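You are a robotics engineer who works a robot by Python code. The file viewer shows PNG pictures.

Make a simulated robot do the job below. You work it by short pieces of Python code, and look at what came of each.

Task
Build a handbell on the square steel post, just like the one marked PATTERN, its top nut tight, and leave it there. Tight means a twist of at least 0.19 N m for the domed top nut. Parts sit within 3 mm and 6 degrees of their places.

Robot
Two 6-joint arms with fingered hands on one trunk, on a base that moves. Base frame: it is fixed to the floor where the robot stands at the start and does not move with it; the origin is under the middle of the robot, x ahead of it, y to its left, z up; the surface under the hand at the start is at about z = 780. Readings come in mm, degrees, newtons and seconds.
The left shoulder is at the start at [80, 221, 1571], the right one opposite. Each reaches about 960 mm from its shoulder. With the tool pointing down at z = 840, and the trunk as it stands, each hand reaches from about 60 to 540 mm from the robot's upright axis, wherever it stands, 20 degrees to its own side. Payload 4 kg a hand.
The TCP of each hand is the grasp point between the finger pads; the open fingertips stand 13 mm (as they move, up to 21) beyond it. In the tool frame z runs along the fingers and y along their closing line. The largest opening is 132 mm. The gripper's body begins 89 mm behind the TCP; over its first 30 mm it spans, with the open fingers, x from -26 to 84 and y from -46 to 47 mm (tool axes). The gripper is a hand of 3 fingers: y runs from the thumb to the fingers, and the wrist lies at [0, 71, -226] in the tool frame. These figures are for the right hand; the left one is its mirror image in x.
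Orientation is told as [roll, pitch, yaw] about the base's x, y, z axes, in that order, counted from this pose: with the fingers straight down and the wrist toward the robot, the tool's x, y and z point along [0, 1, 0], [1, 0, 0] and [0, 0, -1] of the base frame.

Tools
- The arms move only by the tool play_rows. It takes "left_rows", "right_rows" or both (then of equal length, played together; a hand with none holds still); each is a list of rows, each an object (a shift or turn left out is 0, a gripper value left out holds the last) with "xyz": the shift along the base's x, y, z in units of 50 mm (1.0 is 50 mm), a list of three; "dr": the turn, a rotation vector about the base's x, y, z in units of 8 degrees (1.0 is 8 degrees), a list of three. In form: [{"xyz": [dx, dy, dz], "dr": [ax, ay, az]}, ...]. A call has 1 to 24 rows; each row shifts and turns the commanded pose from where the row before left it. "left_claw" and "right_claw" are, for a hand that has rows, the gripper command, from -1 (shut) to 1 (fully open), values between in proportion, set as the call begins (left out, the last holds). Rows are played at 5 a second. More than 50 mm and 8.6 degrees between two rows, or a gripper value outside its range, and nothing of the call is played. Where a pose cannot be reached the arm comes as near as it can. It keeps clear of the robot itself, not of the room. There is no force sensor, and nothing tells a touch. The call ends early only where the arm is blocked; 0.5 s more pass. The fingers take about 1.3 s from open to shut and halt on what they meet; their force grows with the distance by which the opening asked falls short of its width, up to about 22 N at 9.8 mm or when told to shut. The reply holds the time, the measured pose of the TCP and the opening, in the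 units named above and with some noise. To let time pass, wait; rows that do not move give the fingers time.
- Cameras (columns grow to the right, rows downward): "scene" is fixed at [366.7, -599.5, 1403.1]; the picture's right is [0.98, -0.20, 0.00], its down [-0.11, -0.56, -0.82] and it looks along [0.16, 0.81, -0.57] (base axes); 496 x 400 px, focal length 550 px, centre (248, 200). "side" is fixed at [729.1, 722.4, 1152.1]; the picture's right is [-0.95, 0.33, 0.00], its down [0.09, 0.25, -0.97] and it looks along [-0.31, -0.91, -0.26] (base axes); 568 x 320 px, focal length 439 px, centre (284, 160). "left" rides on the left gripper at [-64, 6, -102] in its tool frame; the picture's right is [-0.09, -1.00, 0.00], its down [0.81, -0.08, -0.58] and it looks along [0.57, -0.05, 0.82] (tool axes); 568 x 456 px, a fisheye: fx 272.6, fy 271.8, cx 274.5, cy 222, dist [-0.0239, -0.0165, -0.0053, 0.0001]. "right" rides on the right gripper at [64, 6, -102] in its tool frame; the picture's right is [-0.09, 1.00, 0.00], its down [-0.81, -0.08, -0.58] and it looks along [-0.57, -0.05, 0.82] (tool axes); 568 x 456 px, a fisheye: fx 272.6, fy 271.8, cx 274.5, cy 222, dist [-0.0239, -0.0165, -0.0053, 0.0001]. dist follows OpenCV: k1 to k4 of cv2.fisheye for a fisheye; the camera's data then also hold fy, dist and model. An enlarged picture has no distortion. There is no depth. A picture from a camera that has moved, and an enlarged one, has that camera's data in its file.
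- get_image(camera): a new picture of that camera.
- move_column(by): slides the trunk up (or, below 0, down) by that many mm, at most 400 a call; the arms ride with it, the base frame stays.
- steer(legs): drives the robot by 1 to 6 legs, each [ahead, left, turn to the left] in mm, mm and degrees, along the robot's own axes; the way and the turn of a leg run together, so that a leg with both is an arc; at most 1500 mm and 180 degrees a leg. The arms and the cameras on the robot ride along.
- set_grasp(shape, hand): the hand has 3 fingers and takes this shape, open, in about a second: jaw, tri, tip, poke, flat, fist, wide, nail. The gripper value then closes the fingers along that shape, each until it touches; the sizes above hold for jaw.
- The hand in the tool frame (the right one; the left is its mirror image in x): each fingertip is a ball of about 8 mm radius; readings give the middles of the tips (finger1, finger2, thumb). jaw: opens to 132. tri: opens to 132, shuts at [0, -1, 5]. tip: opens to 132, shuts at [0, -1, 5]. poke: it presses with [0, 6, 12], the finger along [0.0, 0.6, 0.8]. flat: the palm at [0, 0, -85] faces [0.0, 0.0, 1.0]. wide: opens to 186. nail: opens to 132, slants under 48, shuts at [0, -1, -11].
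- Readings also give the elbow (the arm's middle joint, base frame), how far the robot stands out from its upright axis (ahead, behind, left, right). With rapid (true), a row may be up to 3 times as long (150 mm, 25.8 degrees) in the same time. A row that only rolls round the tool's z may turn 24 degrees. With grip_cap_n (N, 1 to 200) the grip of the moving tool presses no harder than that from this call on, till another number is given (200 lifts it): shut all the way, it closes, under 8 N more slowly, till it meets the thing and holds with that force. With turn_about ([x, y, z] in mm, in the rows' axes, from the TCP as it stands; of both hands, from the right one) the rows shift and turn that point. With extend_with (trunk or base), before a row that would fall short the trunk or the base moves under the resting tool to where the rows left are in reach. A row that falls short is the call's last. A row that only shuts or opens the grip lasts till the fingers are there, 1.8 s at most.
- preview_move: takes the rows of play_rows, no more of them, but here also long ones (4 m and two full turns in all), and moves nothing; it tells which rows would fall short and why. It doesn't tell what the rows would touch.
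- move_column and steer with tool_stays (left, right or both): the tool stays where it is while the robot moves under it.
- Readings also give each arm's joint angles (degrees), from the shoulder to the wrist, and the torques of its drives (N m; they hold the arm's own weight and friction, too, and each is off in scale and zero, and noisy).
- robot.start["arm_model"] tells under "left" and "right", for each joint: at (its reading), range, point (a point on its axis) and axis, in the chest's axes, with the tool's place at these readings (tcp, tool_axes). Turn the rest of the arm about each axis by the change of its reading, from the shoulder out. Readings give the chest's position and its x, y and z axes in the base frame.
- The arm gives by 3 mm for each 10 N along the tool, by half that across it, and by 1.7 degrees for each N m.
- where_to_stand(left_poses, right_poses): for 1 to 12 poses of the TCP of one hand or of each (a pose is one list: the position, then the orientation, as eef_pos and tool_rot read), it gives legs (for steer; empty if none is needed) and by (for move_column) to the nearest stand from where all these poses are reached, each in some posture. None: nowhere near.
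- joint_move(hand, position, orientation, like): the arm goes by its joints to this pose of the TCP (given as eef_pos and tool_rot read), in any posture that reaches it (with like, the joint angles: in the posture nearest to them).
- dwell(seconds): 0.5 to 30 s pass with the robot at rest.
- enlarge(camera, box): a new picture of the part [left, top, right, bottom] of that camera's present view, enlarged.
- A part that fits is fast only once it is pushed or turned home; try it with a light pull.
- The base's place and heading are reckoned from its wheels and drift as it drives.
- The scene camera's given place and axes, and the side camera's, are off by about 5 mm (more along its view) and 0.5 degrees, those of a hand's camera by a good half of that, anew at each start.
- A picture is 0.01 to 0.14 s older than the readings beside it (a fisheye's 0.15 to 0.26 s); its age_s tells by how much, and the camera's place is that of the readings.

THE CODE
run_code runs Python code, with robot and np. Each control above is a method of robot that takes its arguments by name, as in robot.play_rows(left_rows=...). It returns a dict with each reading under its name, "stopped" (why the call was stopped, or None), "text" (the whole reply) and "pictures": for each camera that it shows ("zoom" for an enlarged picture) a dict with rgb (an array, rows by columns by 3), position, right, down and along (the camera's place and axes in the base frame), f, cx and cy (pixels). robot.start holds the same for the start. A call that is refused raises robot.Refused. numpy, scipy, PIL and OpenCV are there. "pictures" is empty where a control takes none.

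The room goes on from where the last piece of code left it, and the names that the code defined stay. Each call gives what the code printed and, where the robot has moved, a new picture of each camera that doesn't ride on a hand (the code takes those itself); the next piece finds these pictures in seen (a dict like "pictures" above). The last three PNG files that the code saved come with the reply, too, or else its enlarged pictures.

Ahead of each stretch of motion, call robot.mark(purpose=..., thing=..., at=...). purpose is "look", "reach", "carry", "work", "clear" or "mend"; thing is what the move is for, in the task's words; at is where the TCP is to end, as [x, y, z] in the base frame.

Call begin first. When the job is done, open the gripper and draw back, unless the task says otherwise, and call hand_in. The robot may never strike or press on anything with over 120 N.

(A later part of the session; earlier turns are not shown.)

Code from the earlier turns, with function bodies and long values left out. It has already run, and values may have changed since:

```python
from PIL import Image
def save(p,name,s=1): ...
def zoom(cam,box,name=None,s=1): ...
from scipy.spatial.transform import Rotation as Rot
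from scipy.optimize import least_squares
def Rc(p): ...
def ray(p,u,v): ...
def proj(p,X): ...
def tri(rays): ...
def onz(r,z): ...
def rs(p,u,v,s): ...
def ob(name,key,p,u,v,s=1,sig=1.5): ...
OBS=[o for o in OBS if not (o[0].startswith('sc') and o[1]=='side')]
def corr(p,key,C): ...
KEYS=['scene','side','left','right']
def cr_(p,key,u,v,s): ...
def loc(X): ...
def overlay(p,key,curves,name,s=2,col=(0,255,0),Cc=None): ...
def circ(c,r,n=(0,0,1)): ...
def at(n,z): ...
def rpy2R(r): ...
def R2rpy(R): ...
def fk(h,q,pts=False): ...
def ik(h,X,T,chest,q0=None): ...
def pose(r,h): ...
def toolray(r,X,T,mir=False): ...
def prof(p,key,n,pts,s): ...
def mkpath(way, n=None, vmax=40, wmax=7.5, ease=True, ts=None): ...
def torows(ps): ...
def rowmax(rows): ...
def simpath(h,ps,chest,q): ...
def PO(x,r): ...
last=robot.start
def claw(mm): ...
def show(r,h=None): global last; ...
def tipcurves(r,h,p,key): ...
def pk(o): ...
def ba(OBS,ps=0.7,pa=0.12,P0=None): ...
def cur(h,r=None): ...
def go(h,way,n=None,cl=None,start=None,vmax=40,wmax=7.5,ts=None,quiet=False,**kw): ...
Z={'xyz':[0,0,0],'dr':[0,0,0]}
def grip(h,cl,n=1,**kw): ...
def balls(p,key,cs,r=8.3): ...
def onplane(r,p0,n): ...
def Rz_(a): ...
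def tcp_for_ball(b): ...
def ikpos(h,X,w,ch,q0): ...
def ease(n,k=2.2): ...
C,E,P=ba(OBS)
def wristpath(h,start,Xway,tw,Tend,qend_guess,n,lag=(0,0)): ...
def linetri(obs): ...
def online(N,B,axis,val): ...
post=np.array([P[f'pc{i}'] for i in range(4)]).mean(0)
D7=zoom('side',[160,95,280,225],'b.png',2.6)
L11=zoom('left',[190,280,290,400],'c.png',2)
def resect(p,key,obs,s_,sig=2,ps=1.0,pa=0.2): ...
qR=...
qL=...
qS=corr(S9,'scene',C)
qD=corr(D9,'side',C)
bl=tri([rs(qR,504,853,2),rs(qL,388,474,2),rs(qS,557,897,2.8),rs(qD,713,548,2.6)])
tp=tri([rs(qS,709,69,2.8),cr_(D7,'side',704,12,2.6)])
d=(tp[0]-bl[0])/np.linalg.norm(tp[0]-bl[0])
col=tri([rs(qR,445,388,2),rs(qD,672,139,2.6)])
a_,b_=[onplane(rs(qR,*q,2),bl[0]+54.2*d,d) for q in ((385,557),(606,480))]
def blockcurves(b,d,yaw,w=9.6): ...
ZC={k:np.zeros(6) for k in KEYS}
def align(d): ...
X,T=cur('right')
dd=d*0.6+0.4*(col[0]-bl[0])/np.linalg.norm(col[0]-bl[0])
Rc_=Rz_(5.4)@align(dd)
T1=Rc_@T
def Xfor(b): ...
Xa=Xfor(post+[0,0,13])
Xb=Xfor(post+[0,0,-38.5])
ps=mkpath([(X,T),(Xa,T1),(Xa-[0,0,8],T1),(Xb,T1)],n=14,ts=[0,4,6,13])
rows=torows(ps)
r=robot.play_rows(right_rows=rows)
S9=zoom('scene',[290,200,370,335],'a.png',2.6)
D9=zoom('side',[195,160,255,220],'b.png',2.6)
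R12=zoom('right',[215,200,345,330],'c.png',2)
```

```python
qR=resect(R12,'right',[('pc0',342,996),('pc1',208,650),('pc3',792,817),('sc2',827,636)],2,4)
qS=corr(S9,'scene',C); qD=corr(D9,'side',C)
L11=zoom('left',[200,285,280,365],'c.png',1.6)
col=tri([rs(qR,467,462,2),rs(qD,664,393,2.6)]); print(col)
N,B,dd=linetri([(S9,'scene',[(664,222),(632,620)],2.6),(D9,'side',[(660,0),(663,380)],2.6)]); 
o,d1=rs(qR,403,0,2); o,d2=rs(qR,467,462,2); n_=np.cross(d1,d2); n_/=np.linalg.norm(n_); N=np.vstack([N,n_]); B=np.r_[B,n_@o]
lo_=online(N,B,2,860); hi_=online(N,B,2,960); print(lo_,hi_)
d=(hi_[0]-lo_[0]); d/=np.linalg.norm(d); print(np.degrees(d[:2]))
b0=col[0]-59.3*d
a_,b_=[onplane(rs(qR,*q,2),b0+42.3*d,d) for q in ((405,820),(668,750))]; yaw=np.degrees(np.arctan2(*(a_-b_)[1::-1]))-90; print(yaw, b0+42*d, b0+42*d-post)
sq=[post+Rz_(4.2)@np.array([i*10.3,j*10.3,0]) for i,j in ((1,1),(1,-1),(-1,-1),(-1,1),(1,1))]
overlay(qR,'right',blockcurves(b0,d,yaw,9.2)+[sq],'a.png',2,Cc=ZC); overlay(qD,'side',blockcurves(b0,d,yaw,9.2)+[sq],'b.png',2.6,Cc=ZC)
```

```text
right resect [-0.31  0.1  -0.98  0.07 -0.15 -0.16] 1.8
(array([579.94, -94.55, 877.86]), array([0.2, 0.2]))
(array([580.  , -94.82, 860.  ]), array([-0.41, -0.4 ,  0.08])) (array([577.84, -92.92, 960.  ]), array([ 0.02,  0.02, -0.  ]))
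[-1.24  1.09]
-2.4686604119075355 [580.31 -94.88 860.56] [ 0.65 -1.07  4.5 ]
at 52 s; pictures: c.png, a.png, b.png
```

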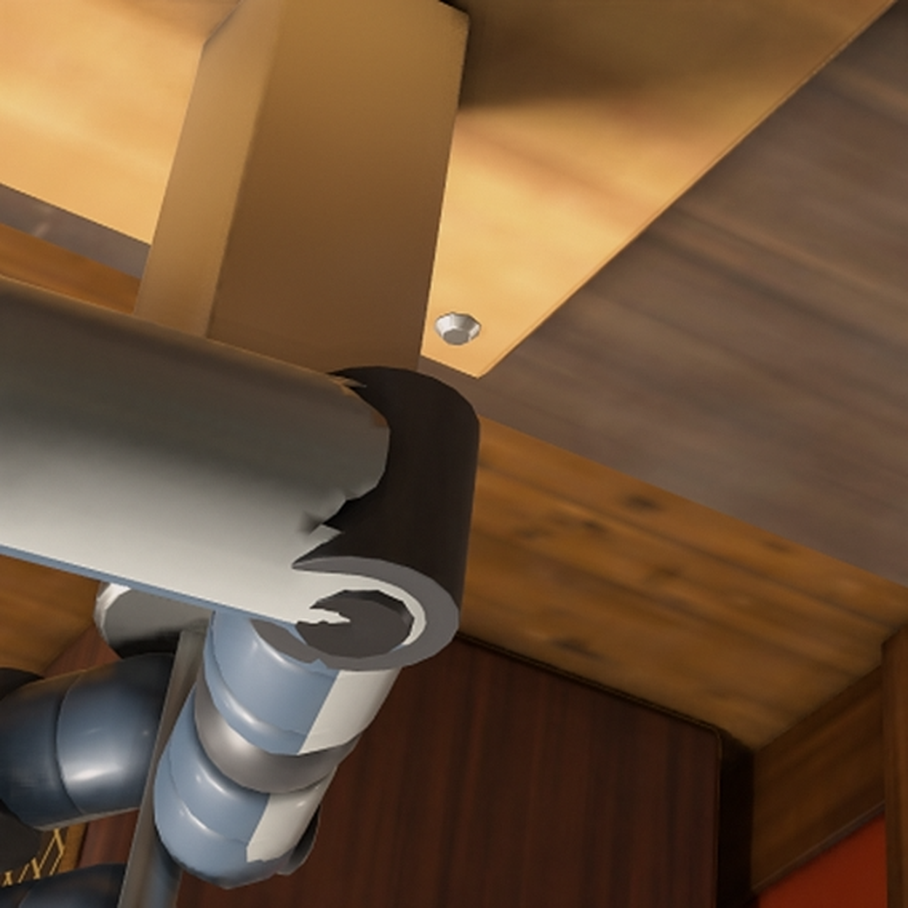

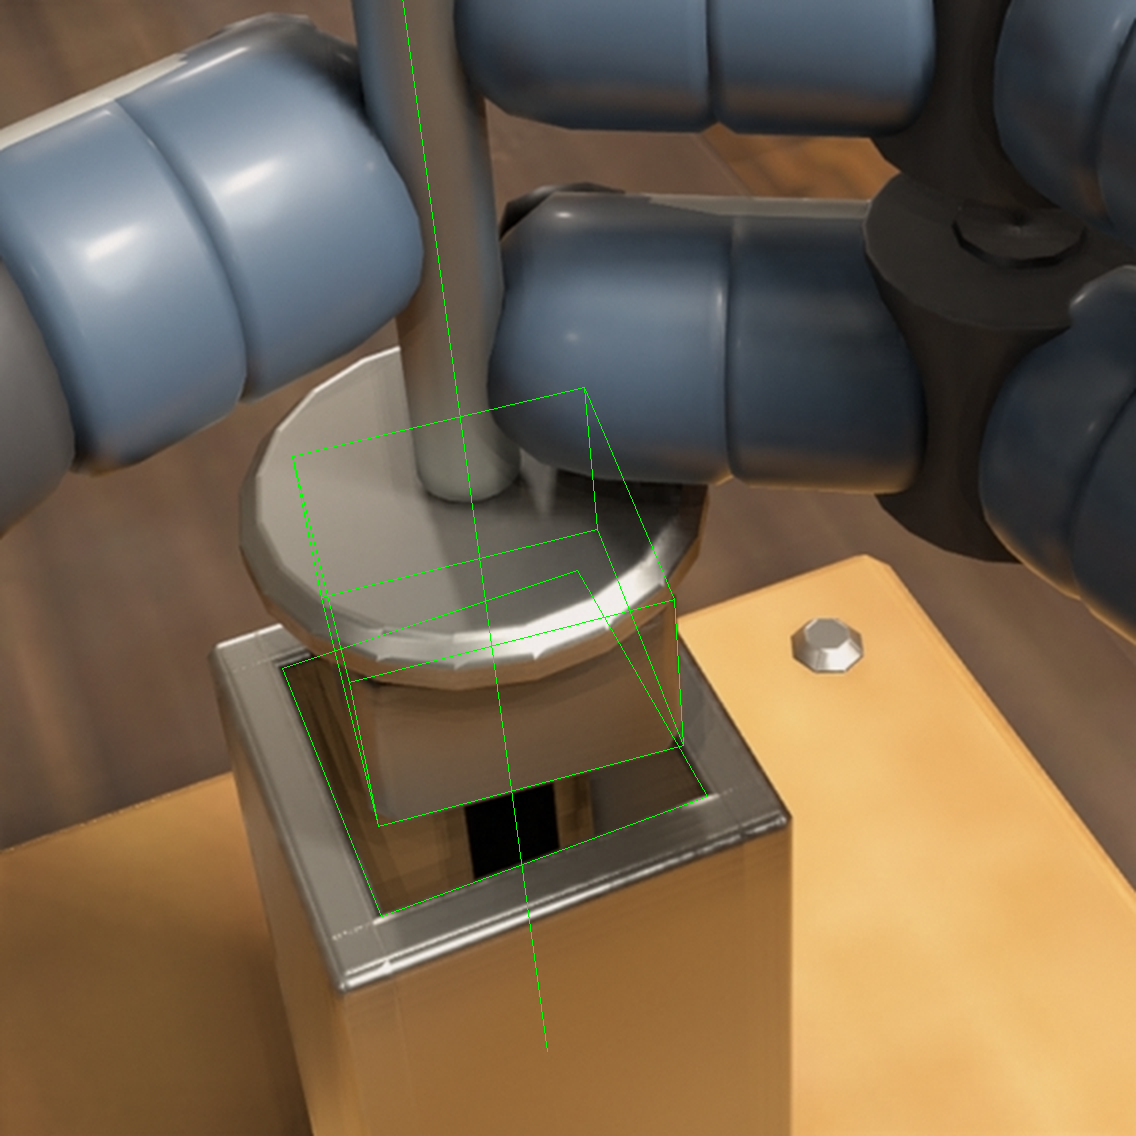

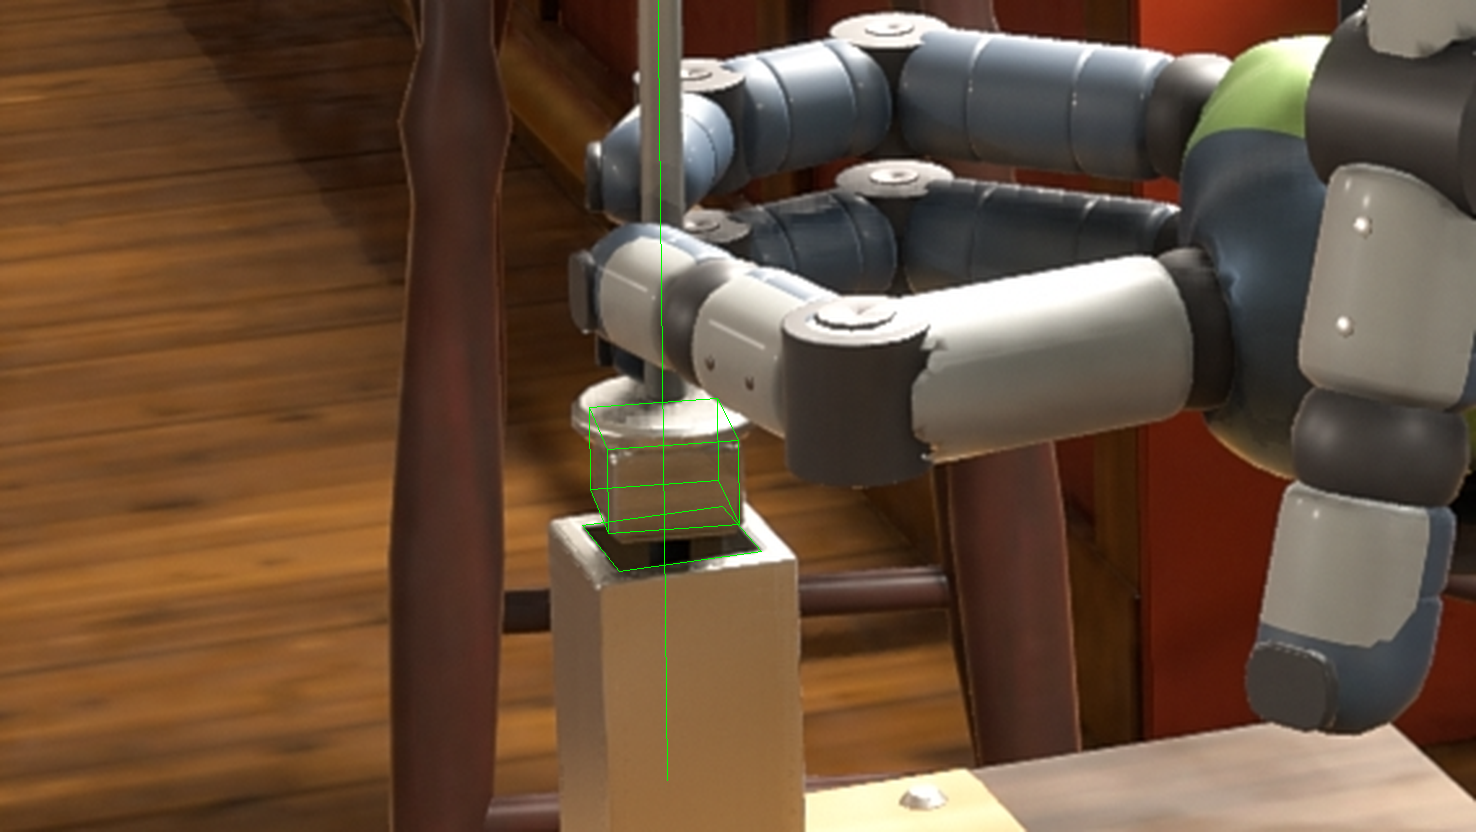

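```python
X,T=cur('right'); c0=b0+42*d
Rc_=Rz_(6.0)@align(np.array([d[0]*0.6,d[1]*0.6,1])); T1=Rc_@T
def Xfor(b): return np.array(b)+Rc_@(X-c0)
Xa=Xfor(post+[0.25,0,3.0]); Xb=Xfor(post+[0.25,0,-3.5])
robot.mark(purpose='carry',thing='clapper rod',at=[float(v) for v in Xb-[0,0,9]])
ps=mkpath([(X,T),(Xa,T1),(Xb,T1)],n=7,ts=[0,3,6]); rows=torows(ps); print(rowmax(rows))
r=robot.play_rows(right_rows=rows); show(r,'right')
D9=zoom('side',[195,160,255,220],'b.png',2.2)
R12=zoom('right',[215,200,345,330],'c.png',1.7)
```

```text
(np.float64(2.439555607994862), np.float64(2.38878784481514), 7)
t 53.8 stopped None chest [1.8, 0.5, 1441.6] base [1.6, 1.1, -0.1]
right [593.3, -95.9, 888.1] [89.1, -0.5, -100.6] gap 1.8 [[12.4, 7.2, -11.9], [-12.0, 7.4, -11.7], [0.4, -9.0, -13.3]] 
   q [-19.2, -6.6, 0.0, 73.3, -25.1, 24.4, 113.0] tau [-0.36, 10.92, -0.1, 5.39, 0.14, 1.58, -0.17]
at 54 s; pictures: scene, side, b.png, c.png
```

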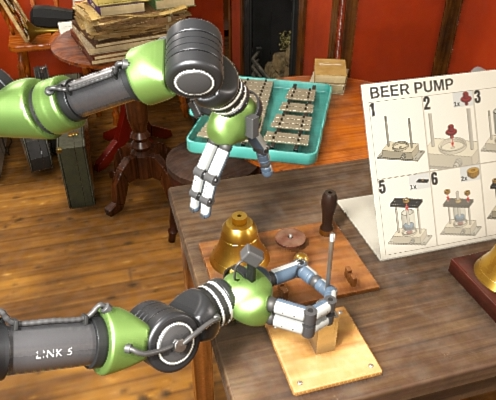

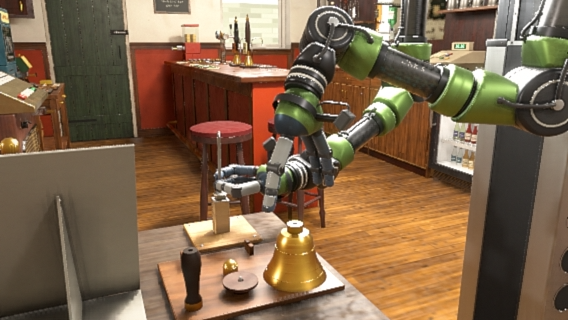

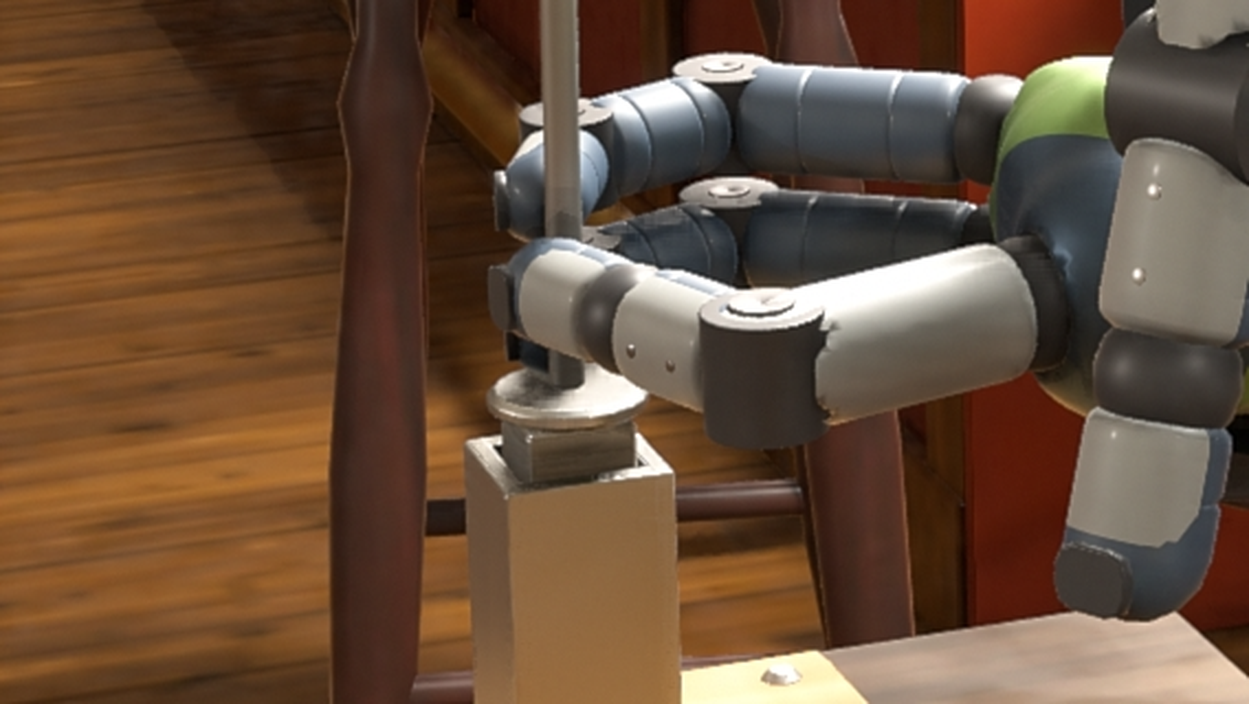

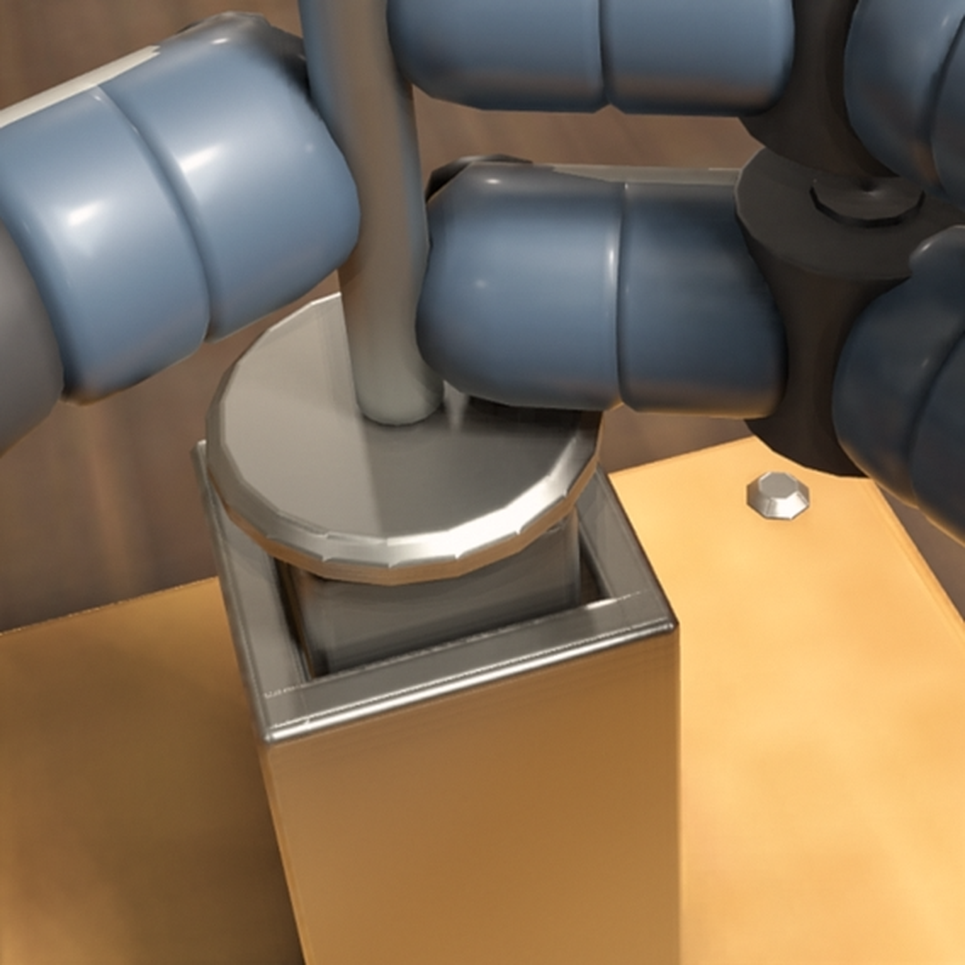

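```python
X,T=cur('right')
robot.mark(purpose='carry',thing='clapper rod',at=[float(v) for v in X-[0,0,9.2]])
r=go('right',[(X+[0,0,-9.2],T)],n=4,start=(X,T))
D9=zoom('side',[195,160,255,220],'b.png',2.2)
R12=zoom('right',[215,200,345,330],'c.png',1.7)
```

```text
(np.float64(3.400000000000091), np.float64(0.0), 4)
t 54.9 stopped None chest [1.6, 0.6, 1441.6] base [1.6, 1.1, -0.1]
right [594.0, -95.7, 881.5] [89.1, -0.5, -100.6] gap 1.8 [[12.4, 7.2, -11.9], [-12.0, 7.4, -11.7], [0.4, -9.0, -13.3]] 
   q [-19.2, -5.8, 0.0, 70.8, -23.7, 25.9, 111.5] tau [-0.02, 10.24, -0.2, 5.19, 0.01, 0.82, 0.02]
at 55 s; pictures: scene, side, b.png, c.png
```

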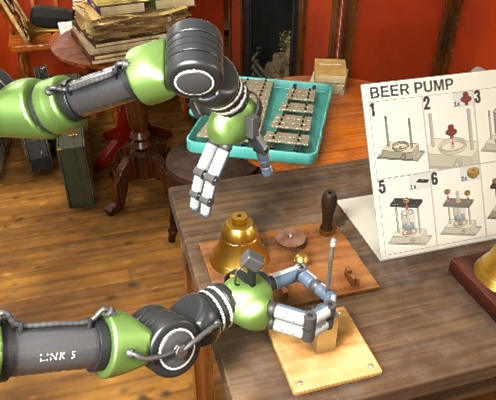

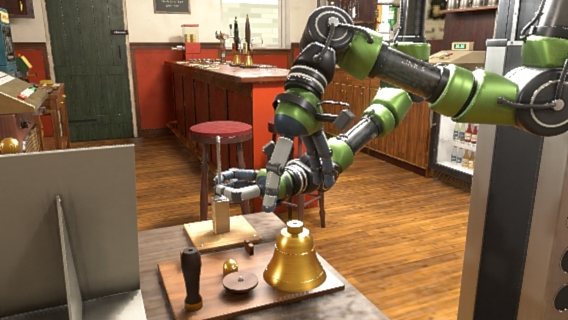

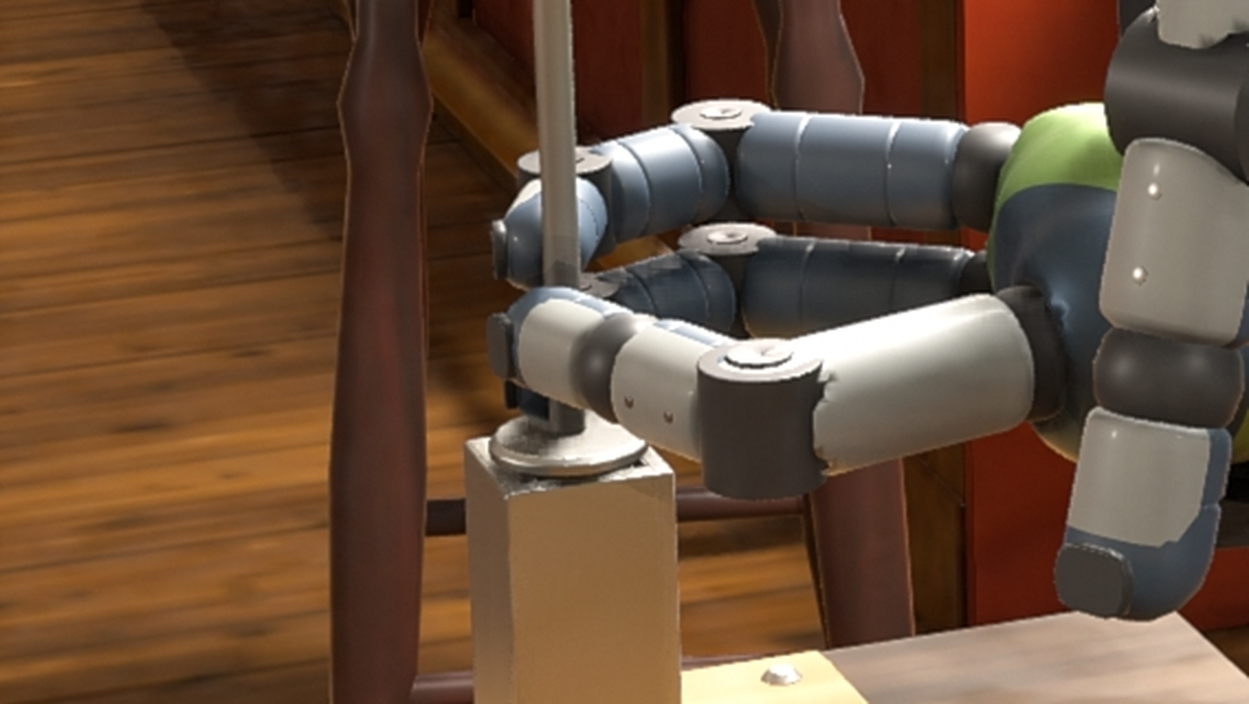

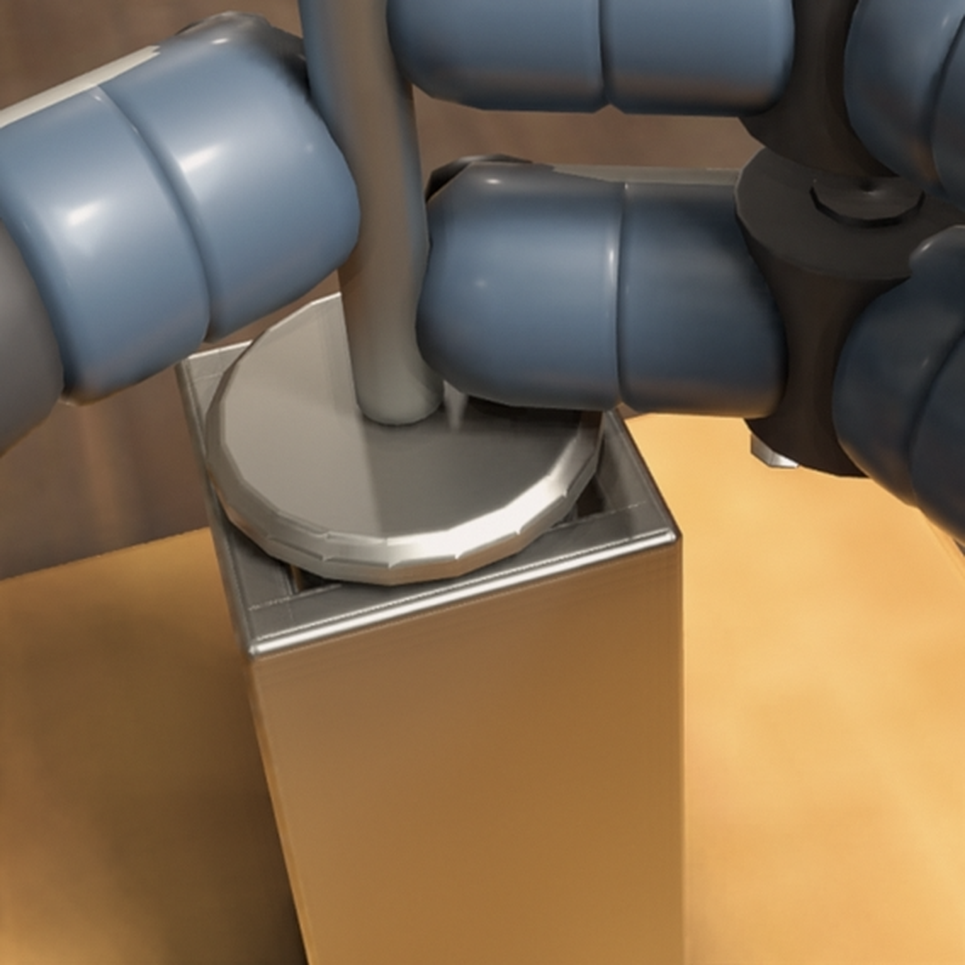

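```python
def scan(h,X,dz,yaws,dx=0):
    ch=np.array([5.+dx,0,1567+dz]); out=[]
    for yaw in yaws:
        az=np.degrees(np.arctan2(X[1]-(221 if h=='left' else -221),X[0]-80))
        rel=(yaw-az+180)%360-180
        q,e=ik(h,np.array(X,float),rpy2R([0,0,yaw]),ch,[az*(1 if h=='left' else -1),40,0,50,(25 if h=='left' else -25)*np.sin(np.radians(rel)),-80,(rel if h=='left' else -rel)*0.95])
        out.append(f"{yaw}:{int(q[3])}/{int(q[5])}/{int(q[6])}" if e<0.5 else f"{yaw}:--")
    print(h,dz,' '.join(out))
for dz in (-130,-40,14):
    scan('left',(580,-94,980),dz,range(-200,161,20))
for dz in (-130,14):
    scan('right',(580,-94,980),dz,range(-160,201,20))
```

```text
left -130 -200:87/-73/-166 -180:84/-77/-145 -160:80/-86/-126 -140:73/-95/-109 -120:66/-106/-92 -100:-- -80:-- -60:-- -40:-- -20:-- 0:-- 20:-- 40:60/-113/78 60:68/-103/95 80:75/-93/112 100:81/-84/130 120:85/-76/150 140:87/-72/171 160:87/-73/-166
left -40 -200:75/-59/-163 -180:72/-65/-139 -160:67/-74/-118 -140:60/-84/-100 -120:51/-94/-82 -100:39/-102/-63 -80:23/-105/-43 -60:-- -40:-- -20:-- 0:-- 20:28/-105/48 40:42/-100/67 60:53/-92/86 80:62/-82/103 100:68/-72/123 120:73/-63/144 140:75/-58/169 160:75/-59/-163
left 14 -200:65/-50/-161 -180:62/-56/-134 -160:56/-66/-112 -140:47/-76/-93 -120:34/-85/-74 -100:-- -80:-- -60:-- -40:-- -20:-- 0:-- 20:-- 40:-- 60:38/-83/78 80:50/-74/97 100:58/-64/117 120:63/-54/140 140:65/-49/168 160:65/-50/-161
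right -130 -160:-- -140:102/-81/153 -120:98/-88/134 -100:94/-98/118 -80:88/-109/102 -60:-- -40:-- -20:-- 0:-- 20:-- 40:-- 60:-- 80:-- 100:86/-113/-95 120:91/-103/-111 140:97/-92/-127 160:100/-84/-145 180:103/-78/-165 200:--
right 14 -160:84/-54/171 -140:82/-59/145 -120:78/-69/122 -100:73/-80/103 -80:67/-91/86 -60:60/-101/69 -40:53/-110/52 -20:-- 0:-- 20:-- 40:-- 60:50/-112/-44 80:57/-105/-62 100:64/-96/-79 120:71/-85/-96 140:76/-73/-114 160:81/-63/-134 180:83/-55/-159 200:84/-54/171
at 55 s; pictures: none, as the robot has not moved
```

```python
X,T=cur('right')
Xk=np.array([455,-120,935.])
robot.mark(purpose='clear',thing='clapper rod',at=[455,-120,935])
ps=mkpath([(X,T),(X-T[:,2]*35+[0,0,4],T),(Xk,Rz_(-3)@T)],n=10)
ch=np.array(last['chest position'])+[3,0,-4]; print(ik('right',Xk,Rz_(-3)@T,ch,last['right_joint angles']))
rows=[Z,Z,Z]+torows(ps); print(rowmax(rows))
r=robot.play_rows(right_rows=rows,right_claw=claw(44)); show(r)
Rf3=robot.get_image(camera='right')['pictures']['right']; save(Rf3,'a.png',2)
D10=zoom('side',[180,130,260,240],'b.png',2.6); S10=zoom('scene',[290,225,370,360],'c.png',2.6)
```

```text
(array([-31.44, -28.59,   0.  ,  98.69,  15.41,  19.31,  75.8 ]), np.float64(2.5833909609132056e-13))
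(np.float64(20.591892338516253), np.float64(0.4798119308852296), 13)
t 59.0 stopped None chest [2.0, -0.8, 1441.9] base [1.6, 1.1, -0.1]
left [496.1, 118.1, 934.3] [-0.1, -0.1, -145.2] gap 131.6 [[-12.3, 74.4, 4.6], [11.2, 74.0, 4.7], [-0.6, -75.3, 3.4]] 
   q [-21.7, 2.2, 0.0, 109.7, -32.3, -87.5, -129.2] tau [0.88, 10.1, -0.78, 7.13, -0.43, 0.31, -0.08]
right [453.6, -120.9, 933.2] [88.9, -0.5, -103.6] gap 44.3 [[12.1, 30.4, -10.8], [-11.8, 30.5, -10.7], [-0.6, -30.5, -12.2]] 
   q [-31.7, -28.5, 0.0, 97.9, 15.3, 20.1, 75.9] tau [-0.51, -1.06, -0.56, 6.29, -0.15, 1.23, -0.05]
at 59 s; pictures: scene, side, a.png, b.png, c.png
```

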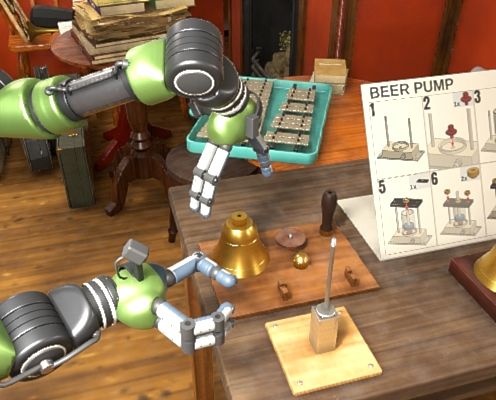

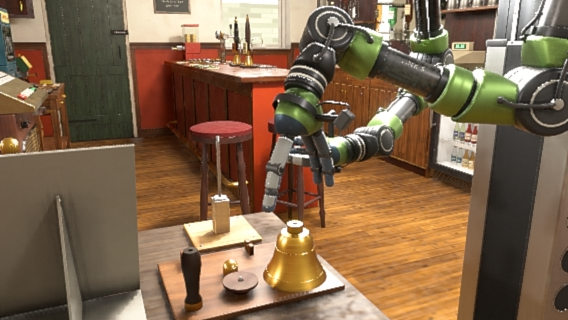

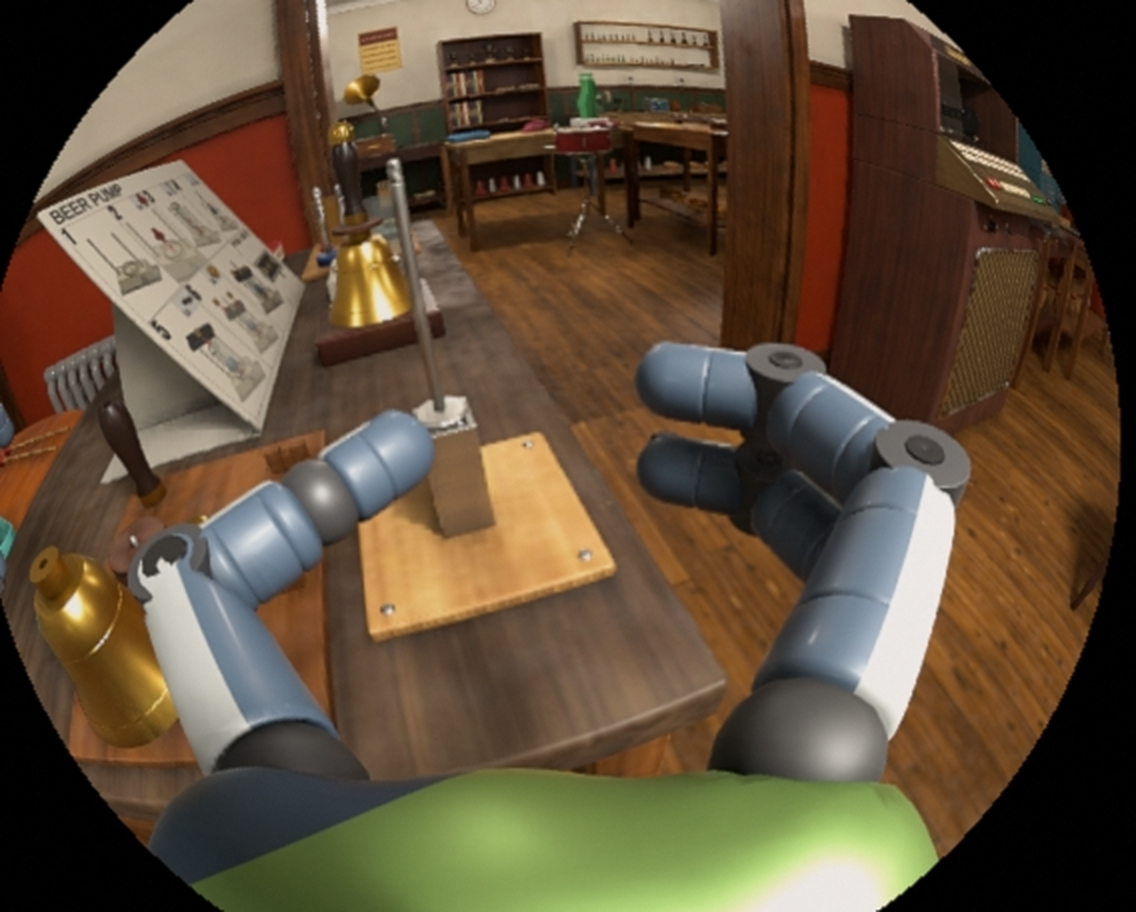

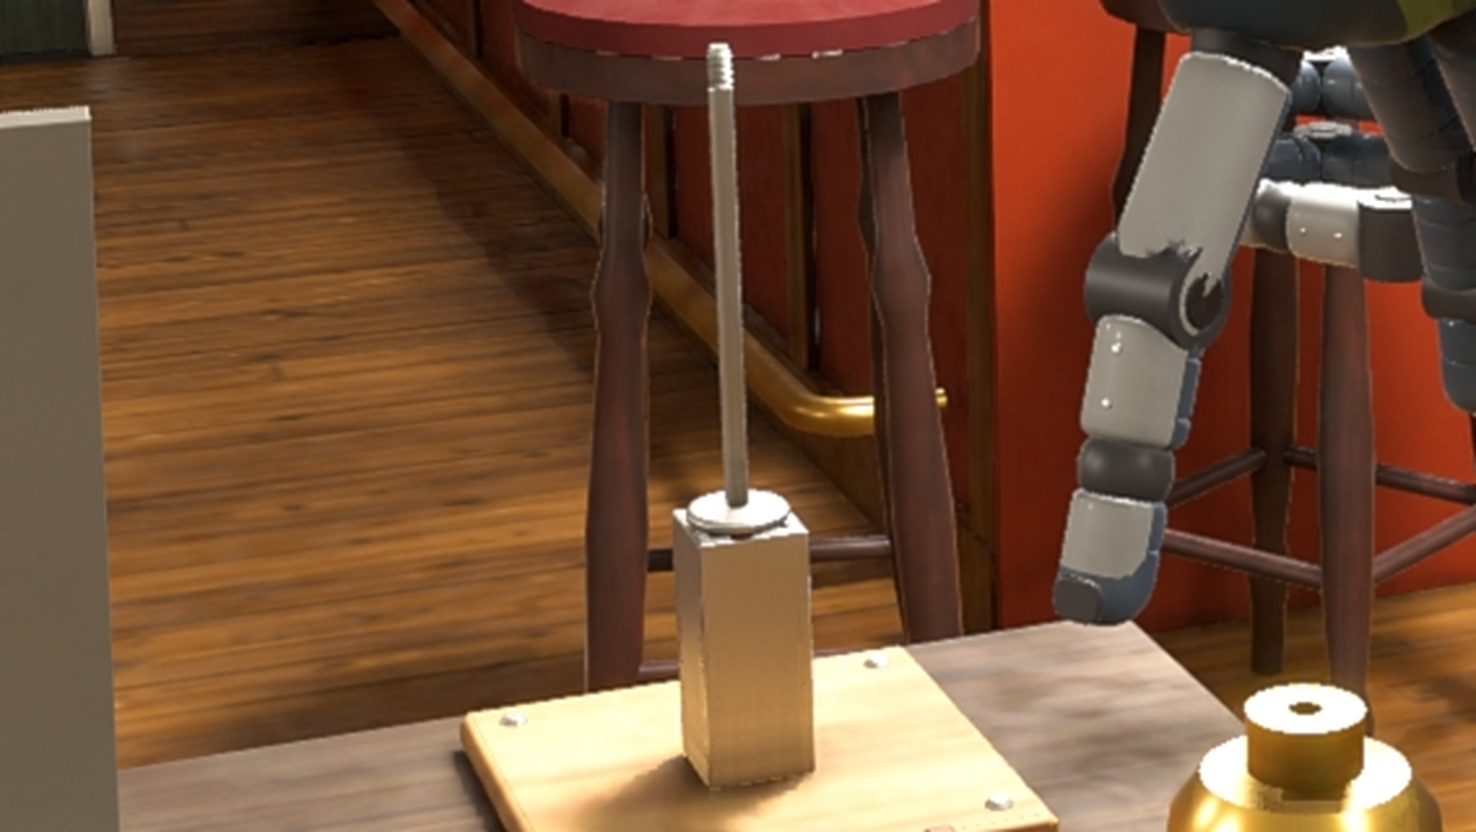

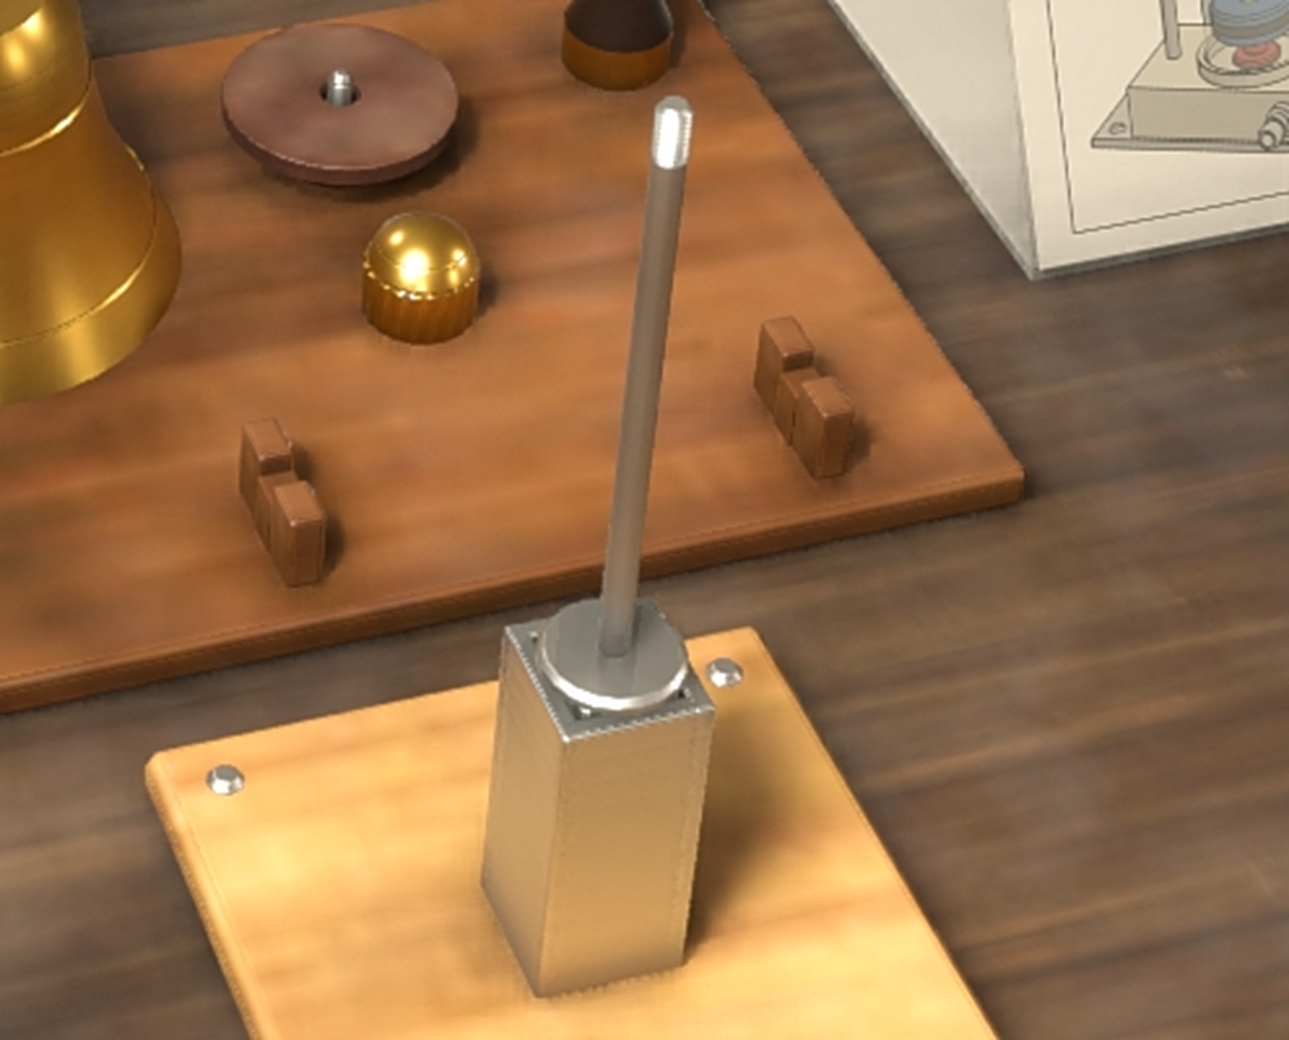

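```python
R14=zoom('right',[150,170,320,330],'a.png',2)
R15=zoom('right',[160,50,250,140],'b.png',1.6)
L12=zoom('left',[170,290,300,420],'c.png',1.6)
```

```text
at 59 s; pictures: a.png, b.png, c.png
```

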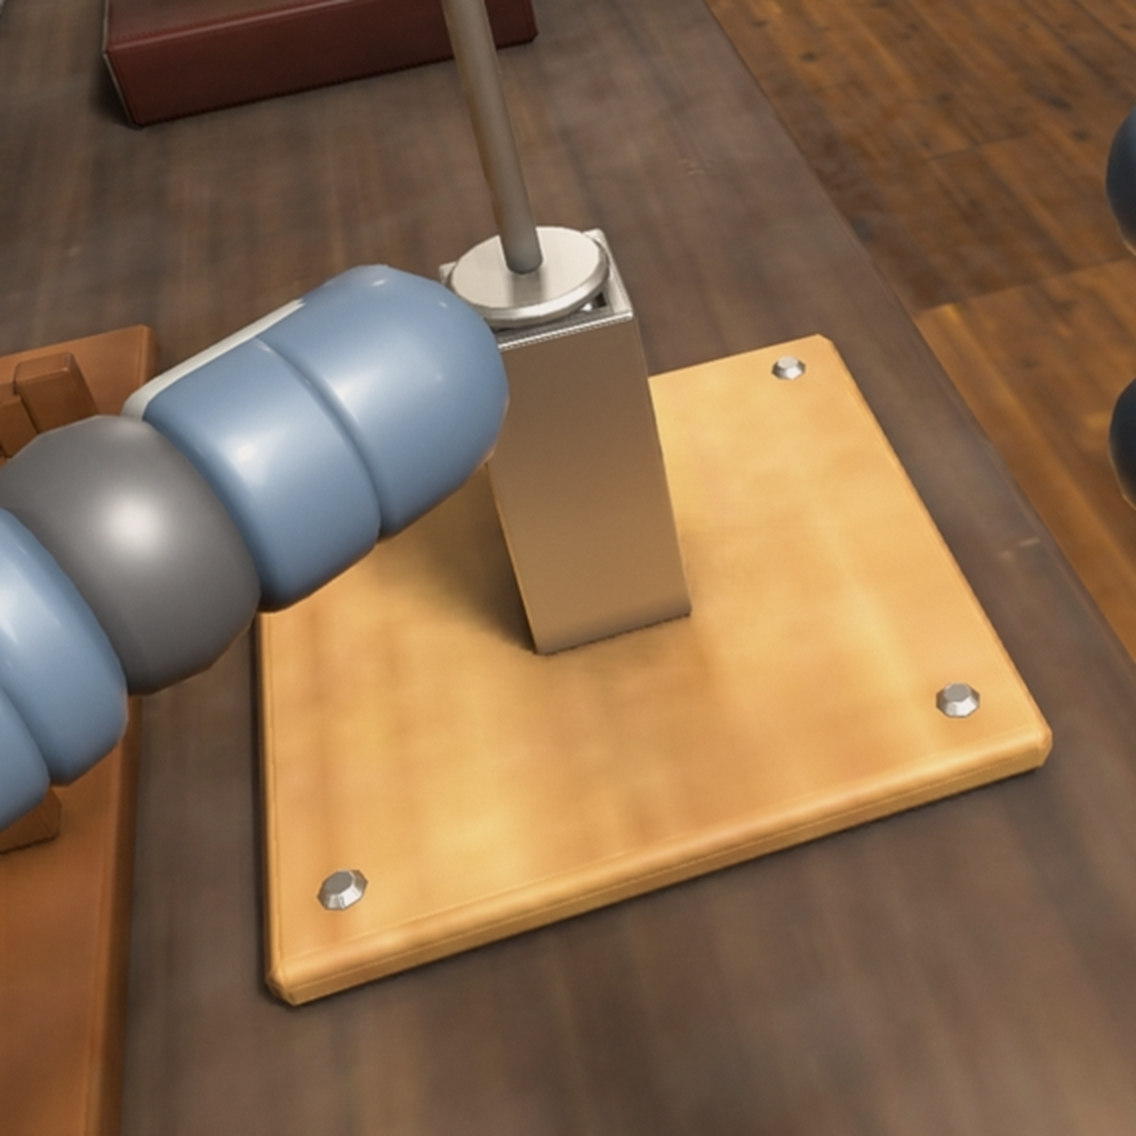

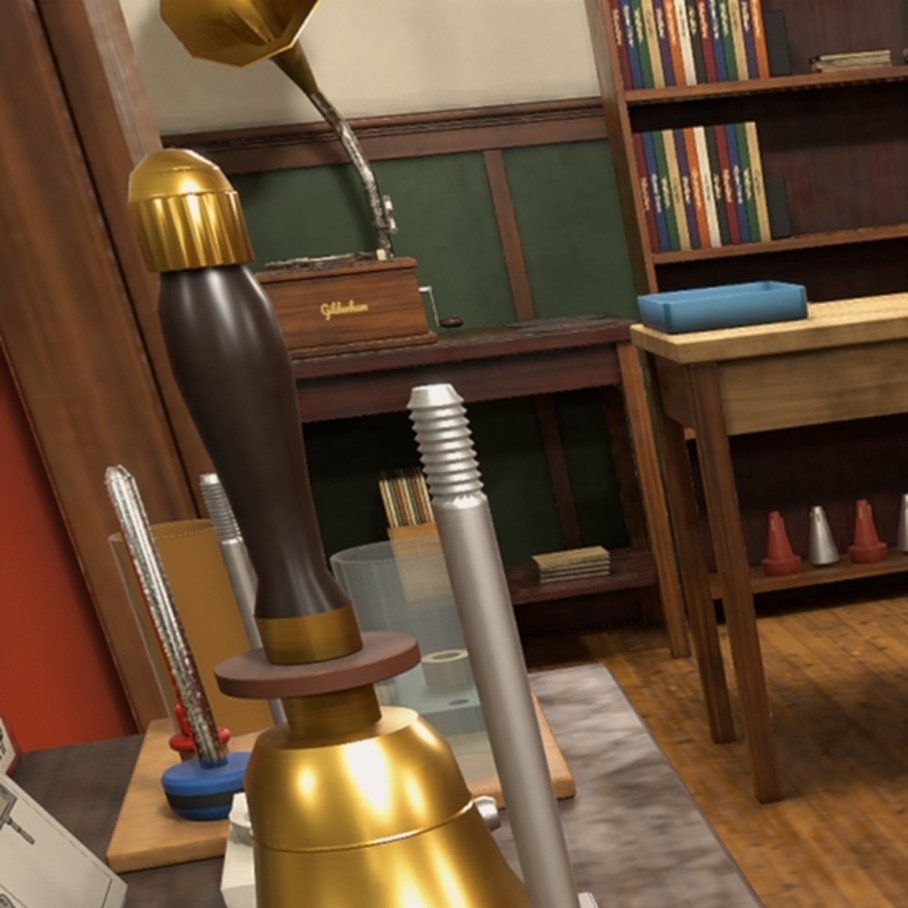

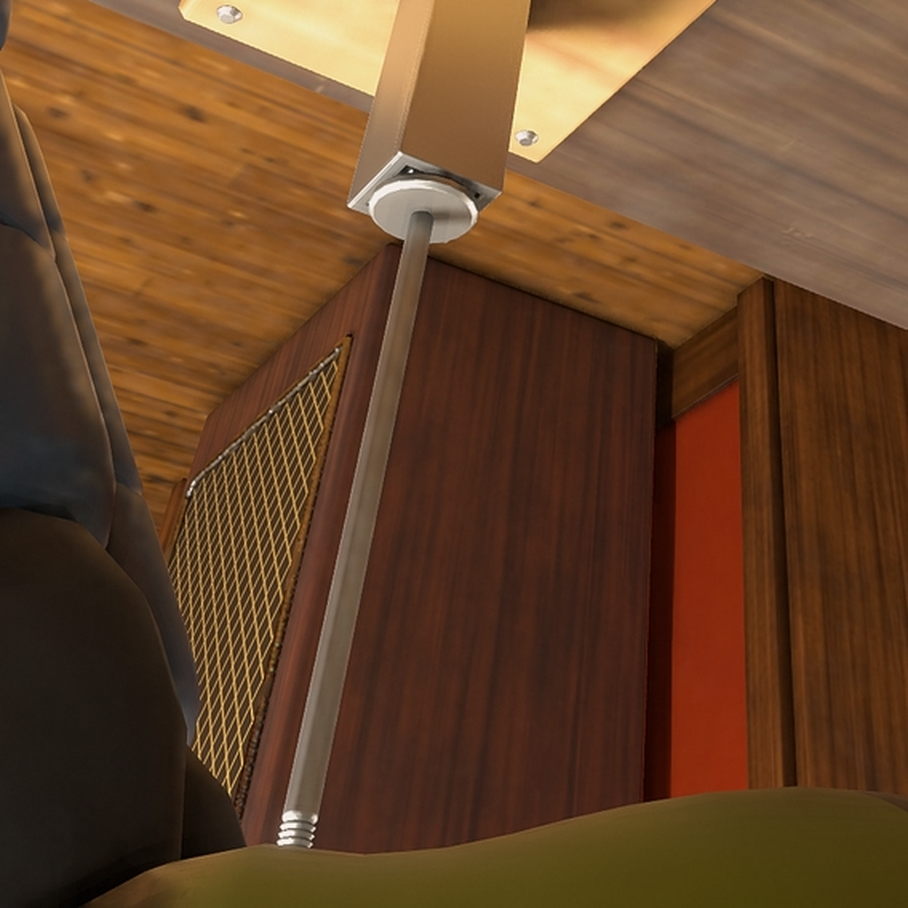

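```python
for n,u,v,sg in [('sc0',342,884,2),('sc3',958,695,2),('sc2',788,364,2),('pc3',635,315,3),('pc2',600,230,3),('rb',524,263,3)]: ob(n,'right',R14,u,v,2,sg)
ob('rt','right',R15,431,387,1.6,2); ob('rth','right',R15,460,503,1.6,3)
ob('rt','side',D10,719,46,2.6,2); ob('rth','side',D10,721,88,2.6,2); ob('rb','side',D10,737,503,2.6,2)
ob('rt','scene',S10,674,103,2.6,2); ob('rb','scene',S10,617,648,2.6,3); ob('rth','scene',S10,669,160,2.6,3)
for n,u,v,sg in [('rb',421,218,2),('rth',300,818,3),('sc3',228,17,2),('sc2',526,141,2)]: ob(n,'left',L12,u,v,1.6,sg)
P0=P; C,E,P=ba(OBS)
for k in C: print(k,C[k])
for k in E: print(k[0],np.array(k[1:]),E[k])
for n in P: print(n,P[n],P[n]-P0.get(n,P[n]))
ER=E[('right',)+tuple(np.round(R14['position'],1))]; Rpark=R14
X,T=cur('left'); print(X)
La=zoom('left',[380,180,480,280]); Lb=zoom('left',[80,140,180,240]); Da=zoom('side',[250,175,340,230]); Sa=zoom('scene',[185,140,285,225])
def tipc(r,h,p,key,dz=1.5):
    X,T=cur(h,r); o=corr(p,key,C)['position']; out=[]
    for t,R_ in zip(r[h+'_fingertips'],(8,8,9)):
        c=X+T@(np.array(t)+[0,0,dz]); out.append(circ(c,R_,c-o)); out.append([c])
    return out
overlay(La,'left',tipc(last,'left',La,'left'),'a.png',1); overlay(Lb,'left',tipc(last,'left',Lb,'left'),'a2.png',1)
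Image.fromarray(np.hstack([np.array(Image.open('a2.png')),np.array(Image.open('a.png'))])).save('a.png')
overlay(Da,'side',tipc(last,'left',Da,'side'),'b.png',2); overlay(Sa,'scene',tipc(last,'left',Sa,'scene'),'c.png',2)
```

```text
rms 0.4041842414240346 max 1.212282491130918
scene [ 2.91 -5.39  4.09 -0.33 -0.11 -0.15]
side [ 3.48 -0.11  0.45 -0.38  0.11  0.07]
left [-3.1  -0.35  3.28 -0.07 -0.23  0.26]
right [ 3.7   1.32 -3.92  0.41 -0.04  0.12]
left [ 452.7  168.5 1165.9] [ 0.78 -0.19  0.45 -0.07 -0.08 -0.03]
left [ 453.   169.1 1035.6] [-0.28  0.36 -0.23  0.05 -0.    0.02]
left [ 453.4  168.7 1035.3] [-0.2  -0.03 -0.12  0.   -0.   -0.04]
left [ 683.9  157.4 1145.5] [-0.47 -0.16  0.08  0.01  0.06  0.09]
right [ 355.5 -102.4  999.3] [-0.11  0.63  0.15  0.07 -0.01  0.02]
right [ 479.3  -56.  1027.4] [ 0.3  -0.43 -0.56 -0.05  0.01 -0.05]
right [ 674.7  -79.5 1153.4] [-0.2  -0.   -0.2   0.01  0.05  0.06]
right [677.5  18.6 952.4] [-0.1  -0.45 -0.09 -0.02  0.01  0.03]
right [ 679.7   19.1 1081.5] [ 0.31  0.33  0.49  0.06 -0.07 -0.03]
ball [531.29  14.5  805.97] [-0.14 -0.01  0.61]
bell [500.45 118.46 878.49] [-0.16 -0.02  0.65]
disc [594.51 135.76 806.32] [-0.16 -0.06  0.58]
handle [668.49 156.57 877.1 ] [-0.16 -0.07  0.54]
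nut [597.64  78.67 800.68] [-0.18 -0.04  0.59]
pc0 [564.5  -80.62 856.62] [-0.12  0.02  0.58]
pc1 [592.53 -78.61 856.58] [-0.12  0.01  0.57]
pc2 [ 594.57 -106.83  856.69] [-0.11  0.06  0.58]
pc3 [ 566.59 -109.06  856.62] [-0.12  0.01  0.55]
peg [594.38 135.75 812.13] [-0.18 -0.04  0.59]
rb [580.22 -93.61 861.63] [0. 0. 0.]
rt [580.04 -93.64 983.47] [0. 0. 0.]
rth [580.26 -93.76 972.4 ] [0. 0. 0.]
sc0 [523.34 -45.87 790.41] [-0.11 -0.02  0.64]
sc1 [627.32 -37.86 790.14] [-0.16  0.    0.57]
sc2 [ 635.34 -141.4   790.23] [-0.15  0.03  0.56]
sc3 [ 531.62 -149.62  790.16] [-0.12 -0.09  0.57]
thr [701.73  27.35 806.  ] [-0.19 -0.03  0.53]
tip [712.64  27.98 805.87] [-0.19 -0.04  0.53]
[495.35 118.86 933.74]
at 59 s; pictures: a.png, b.png, c.png
```

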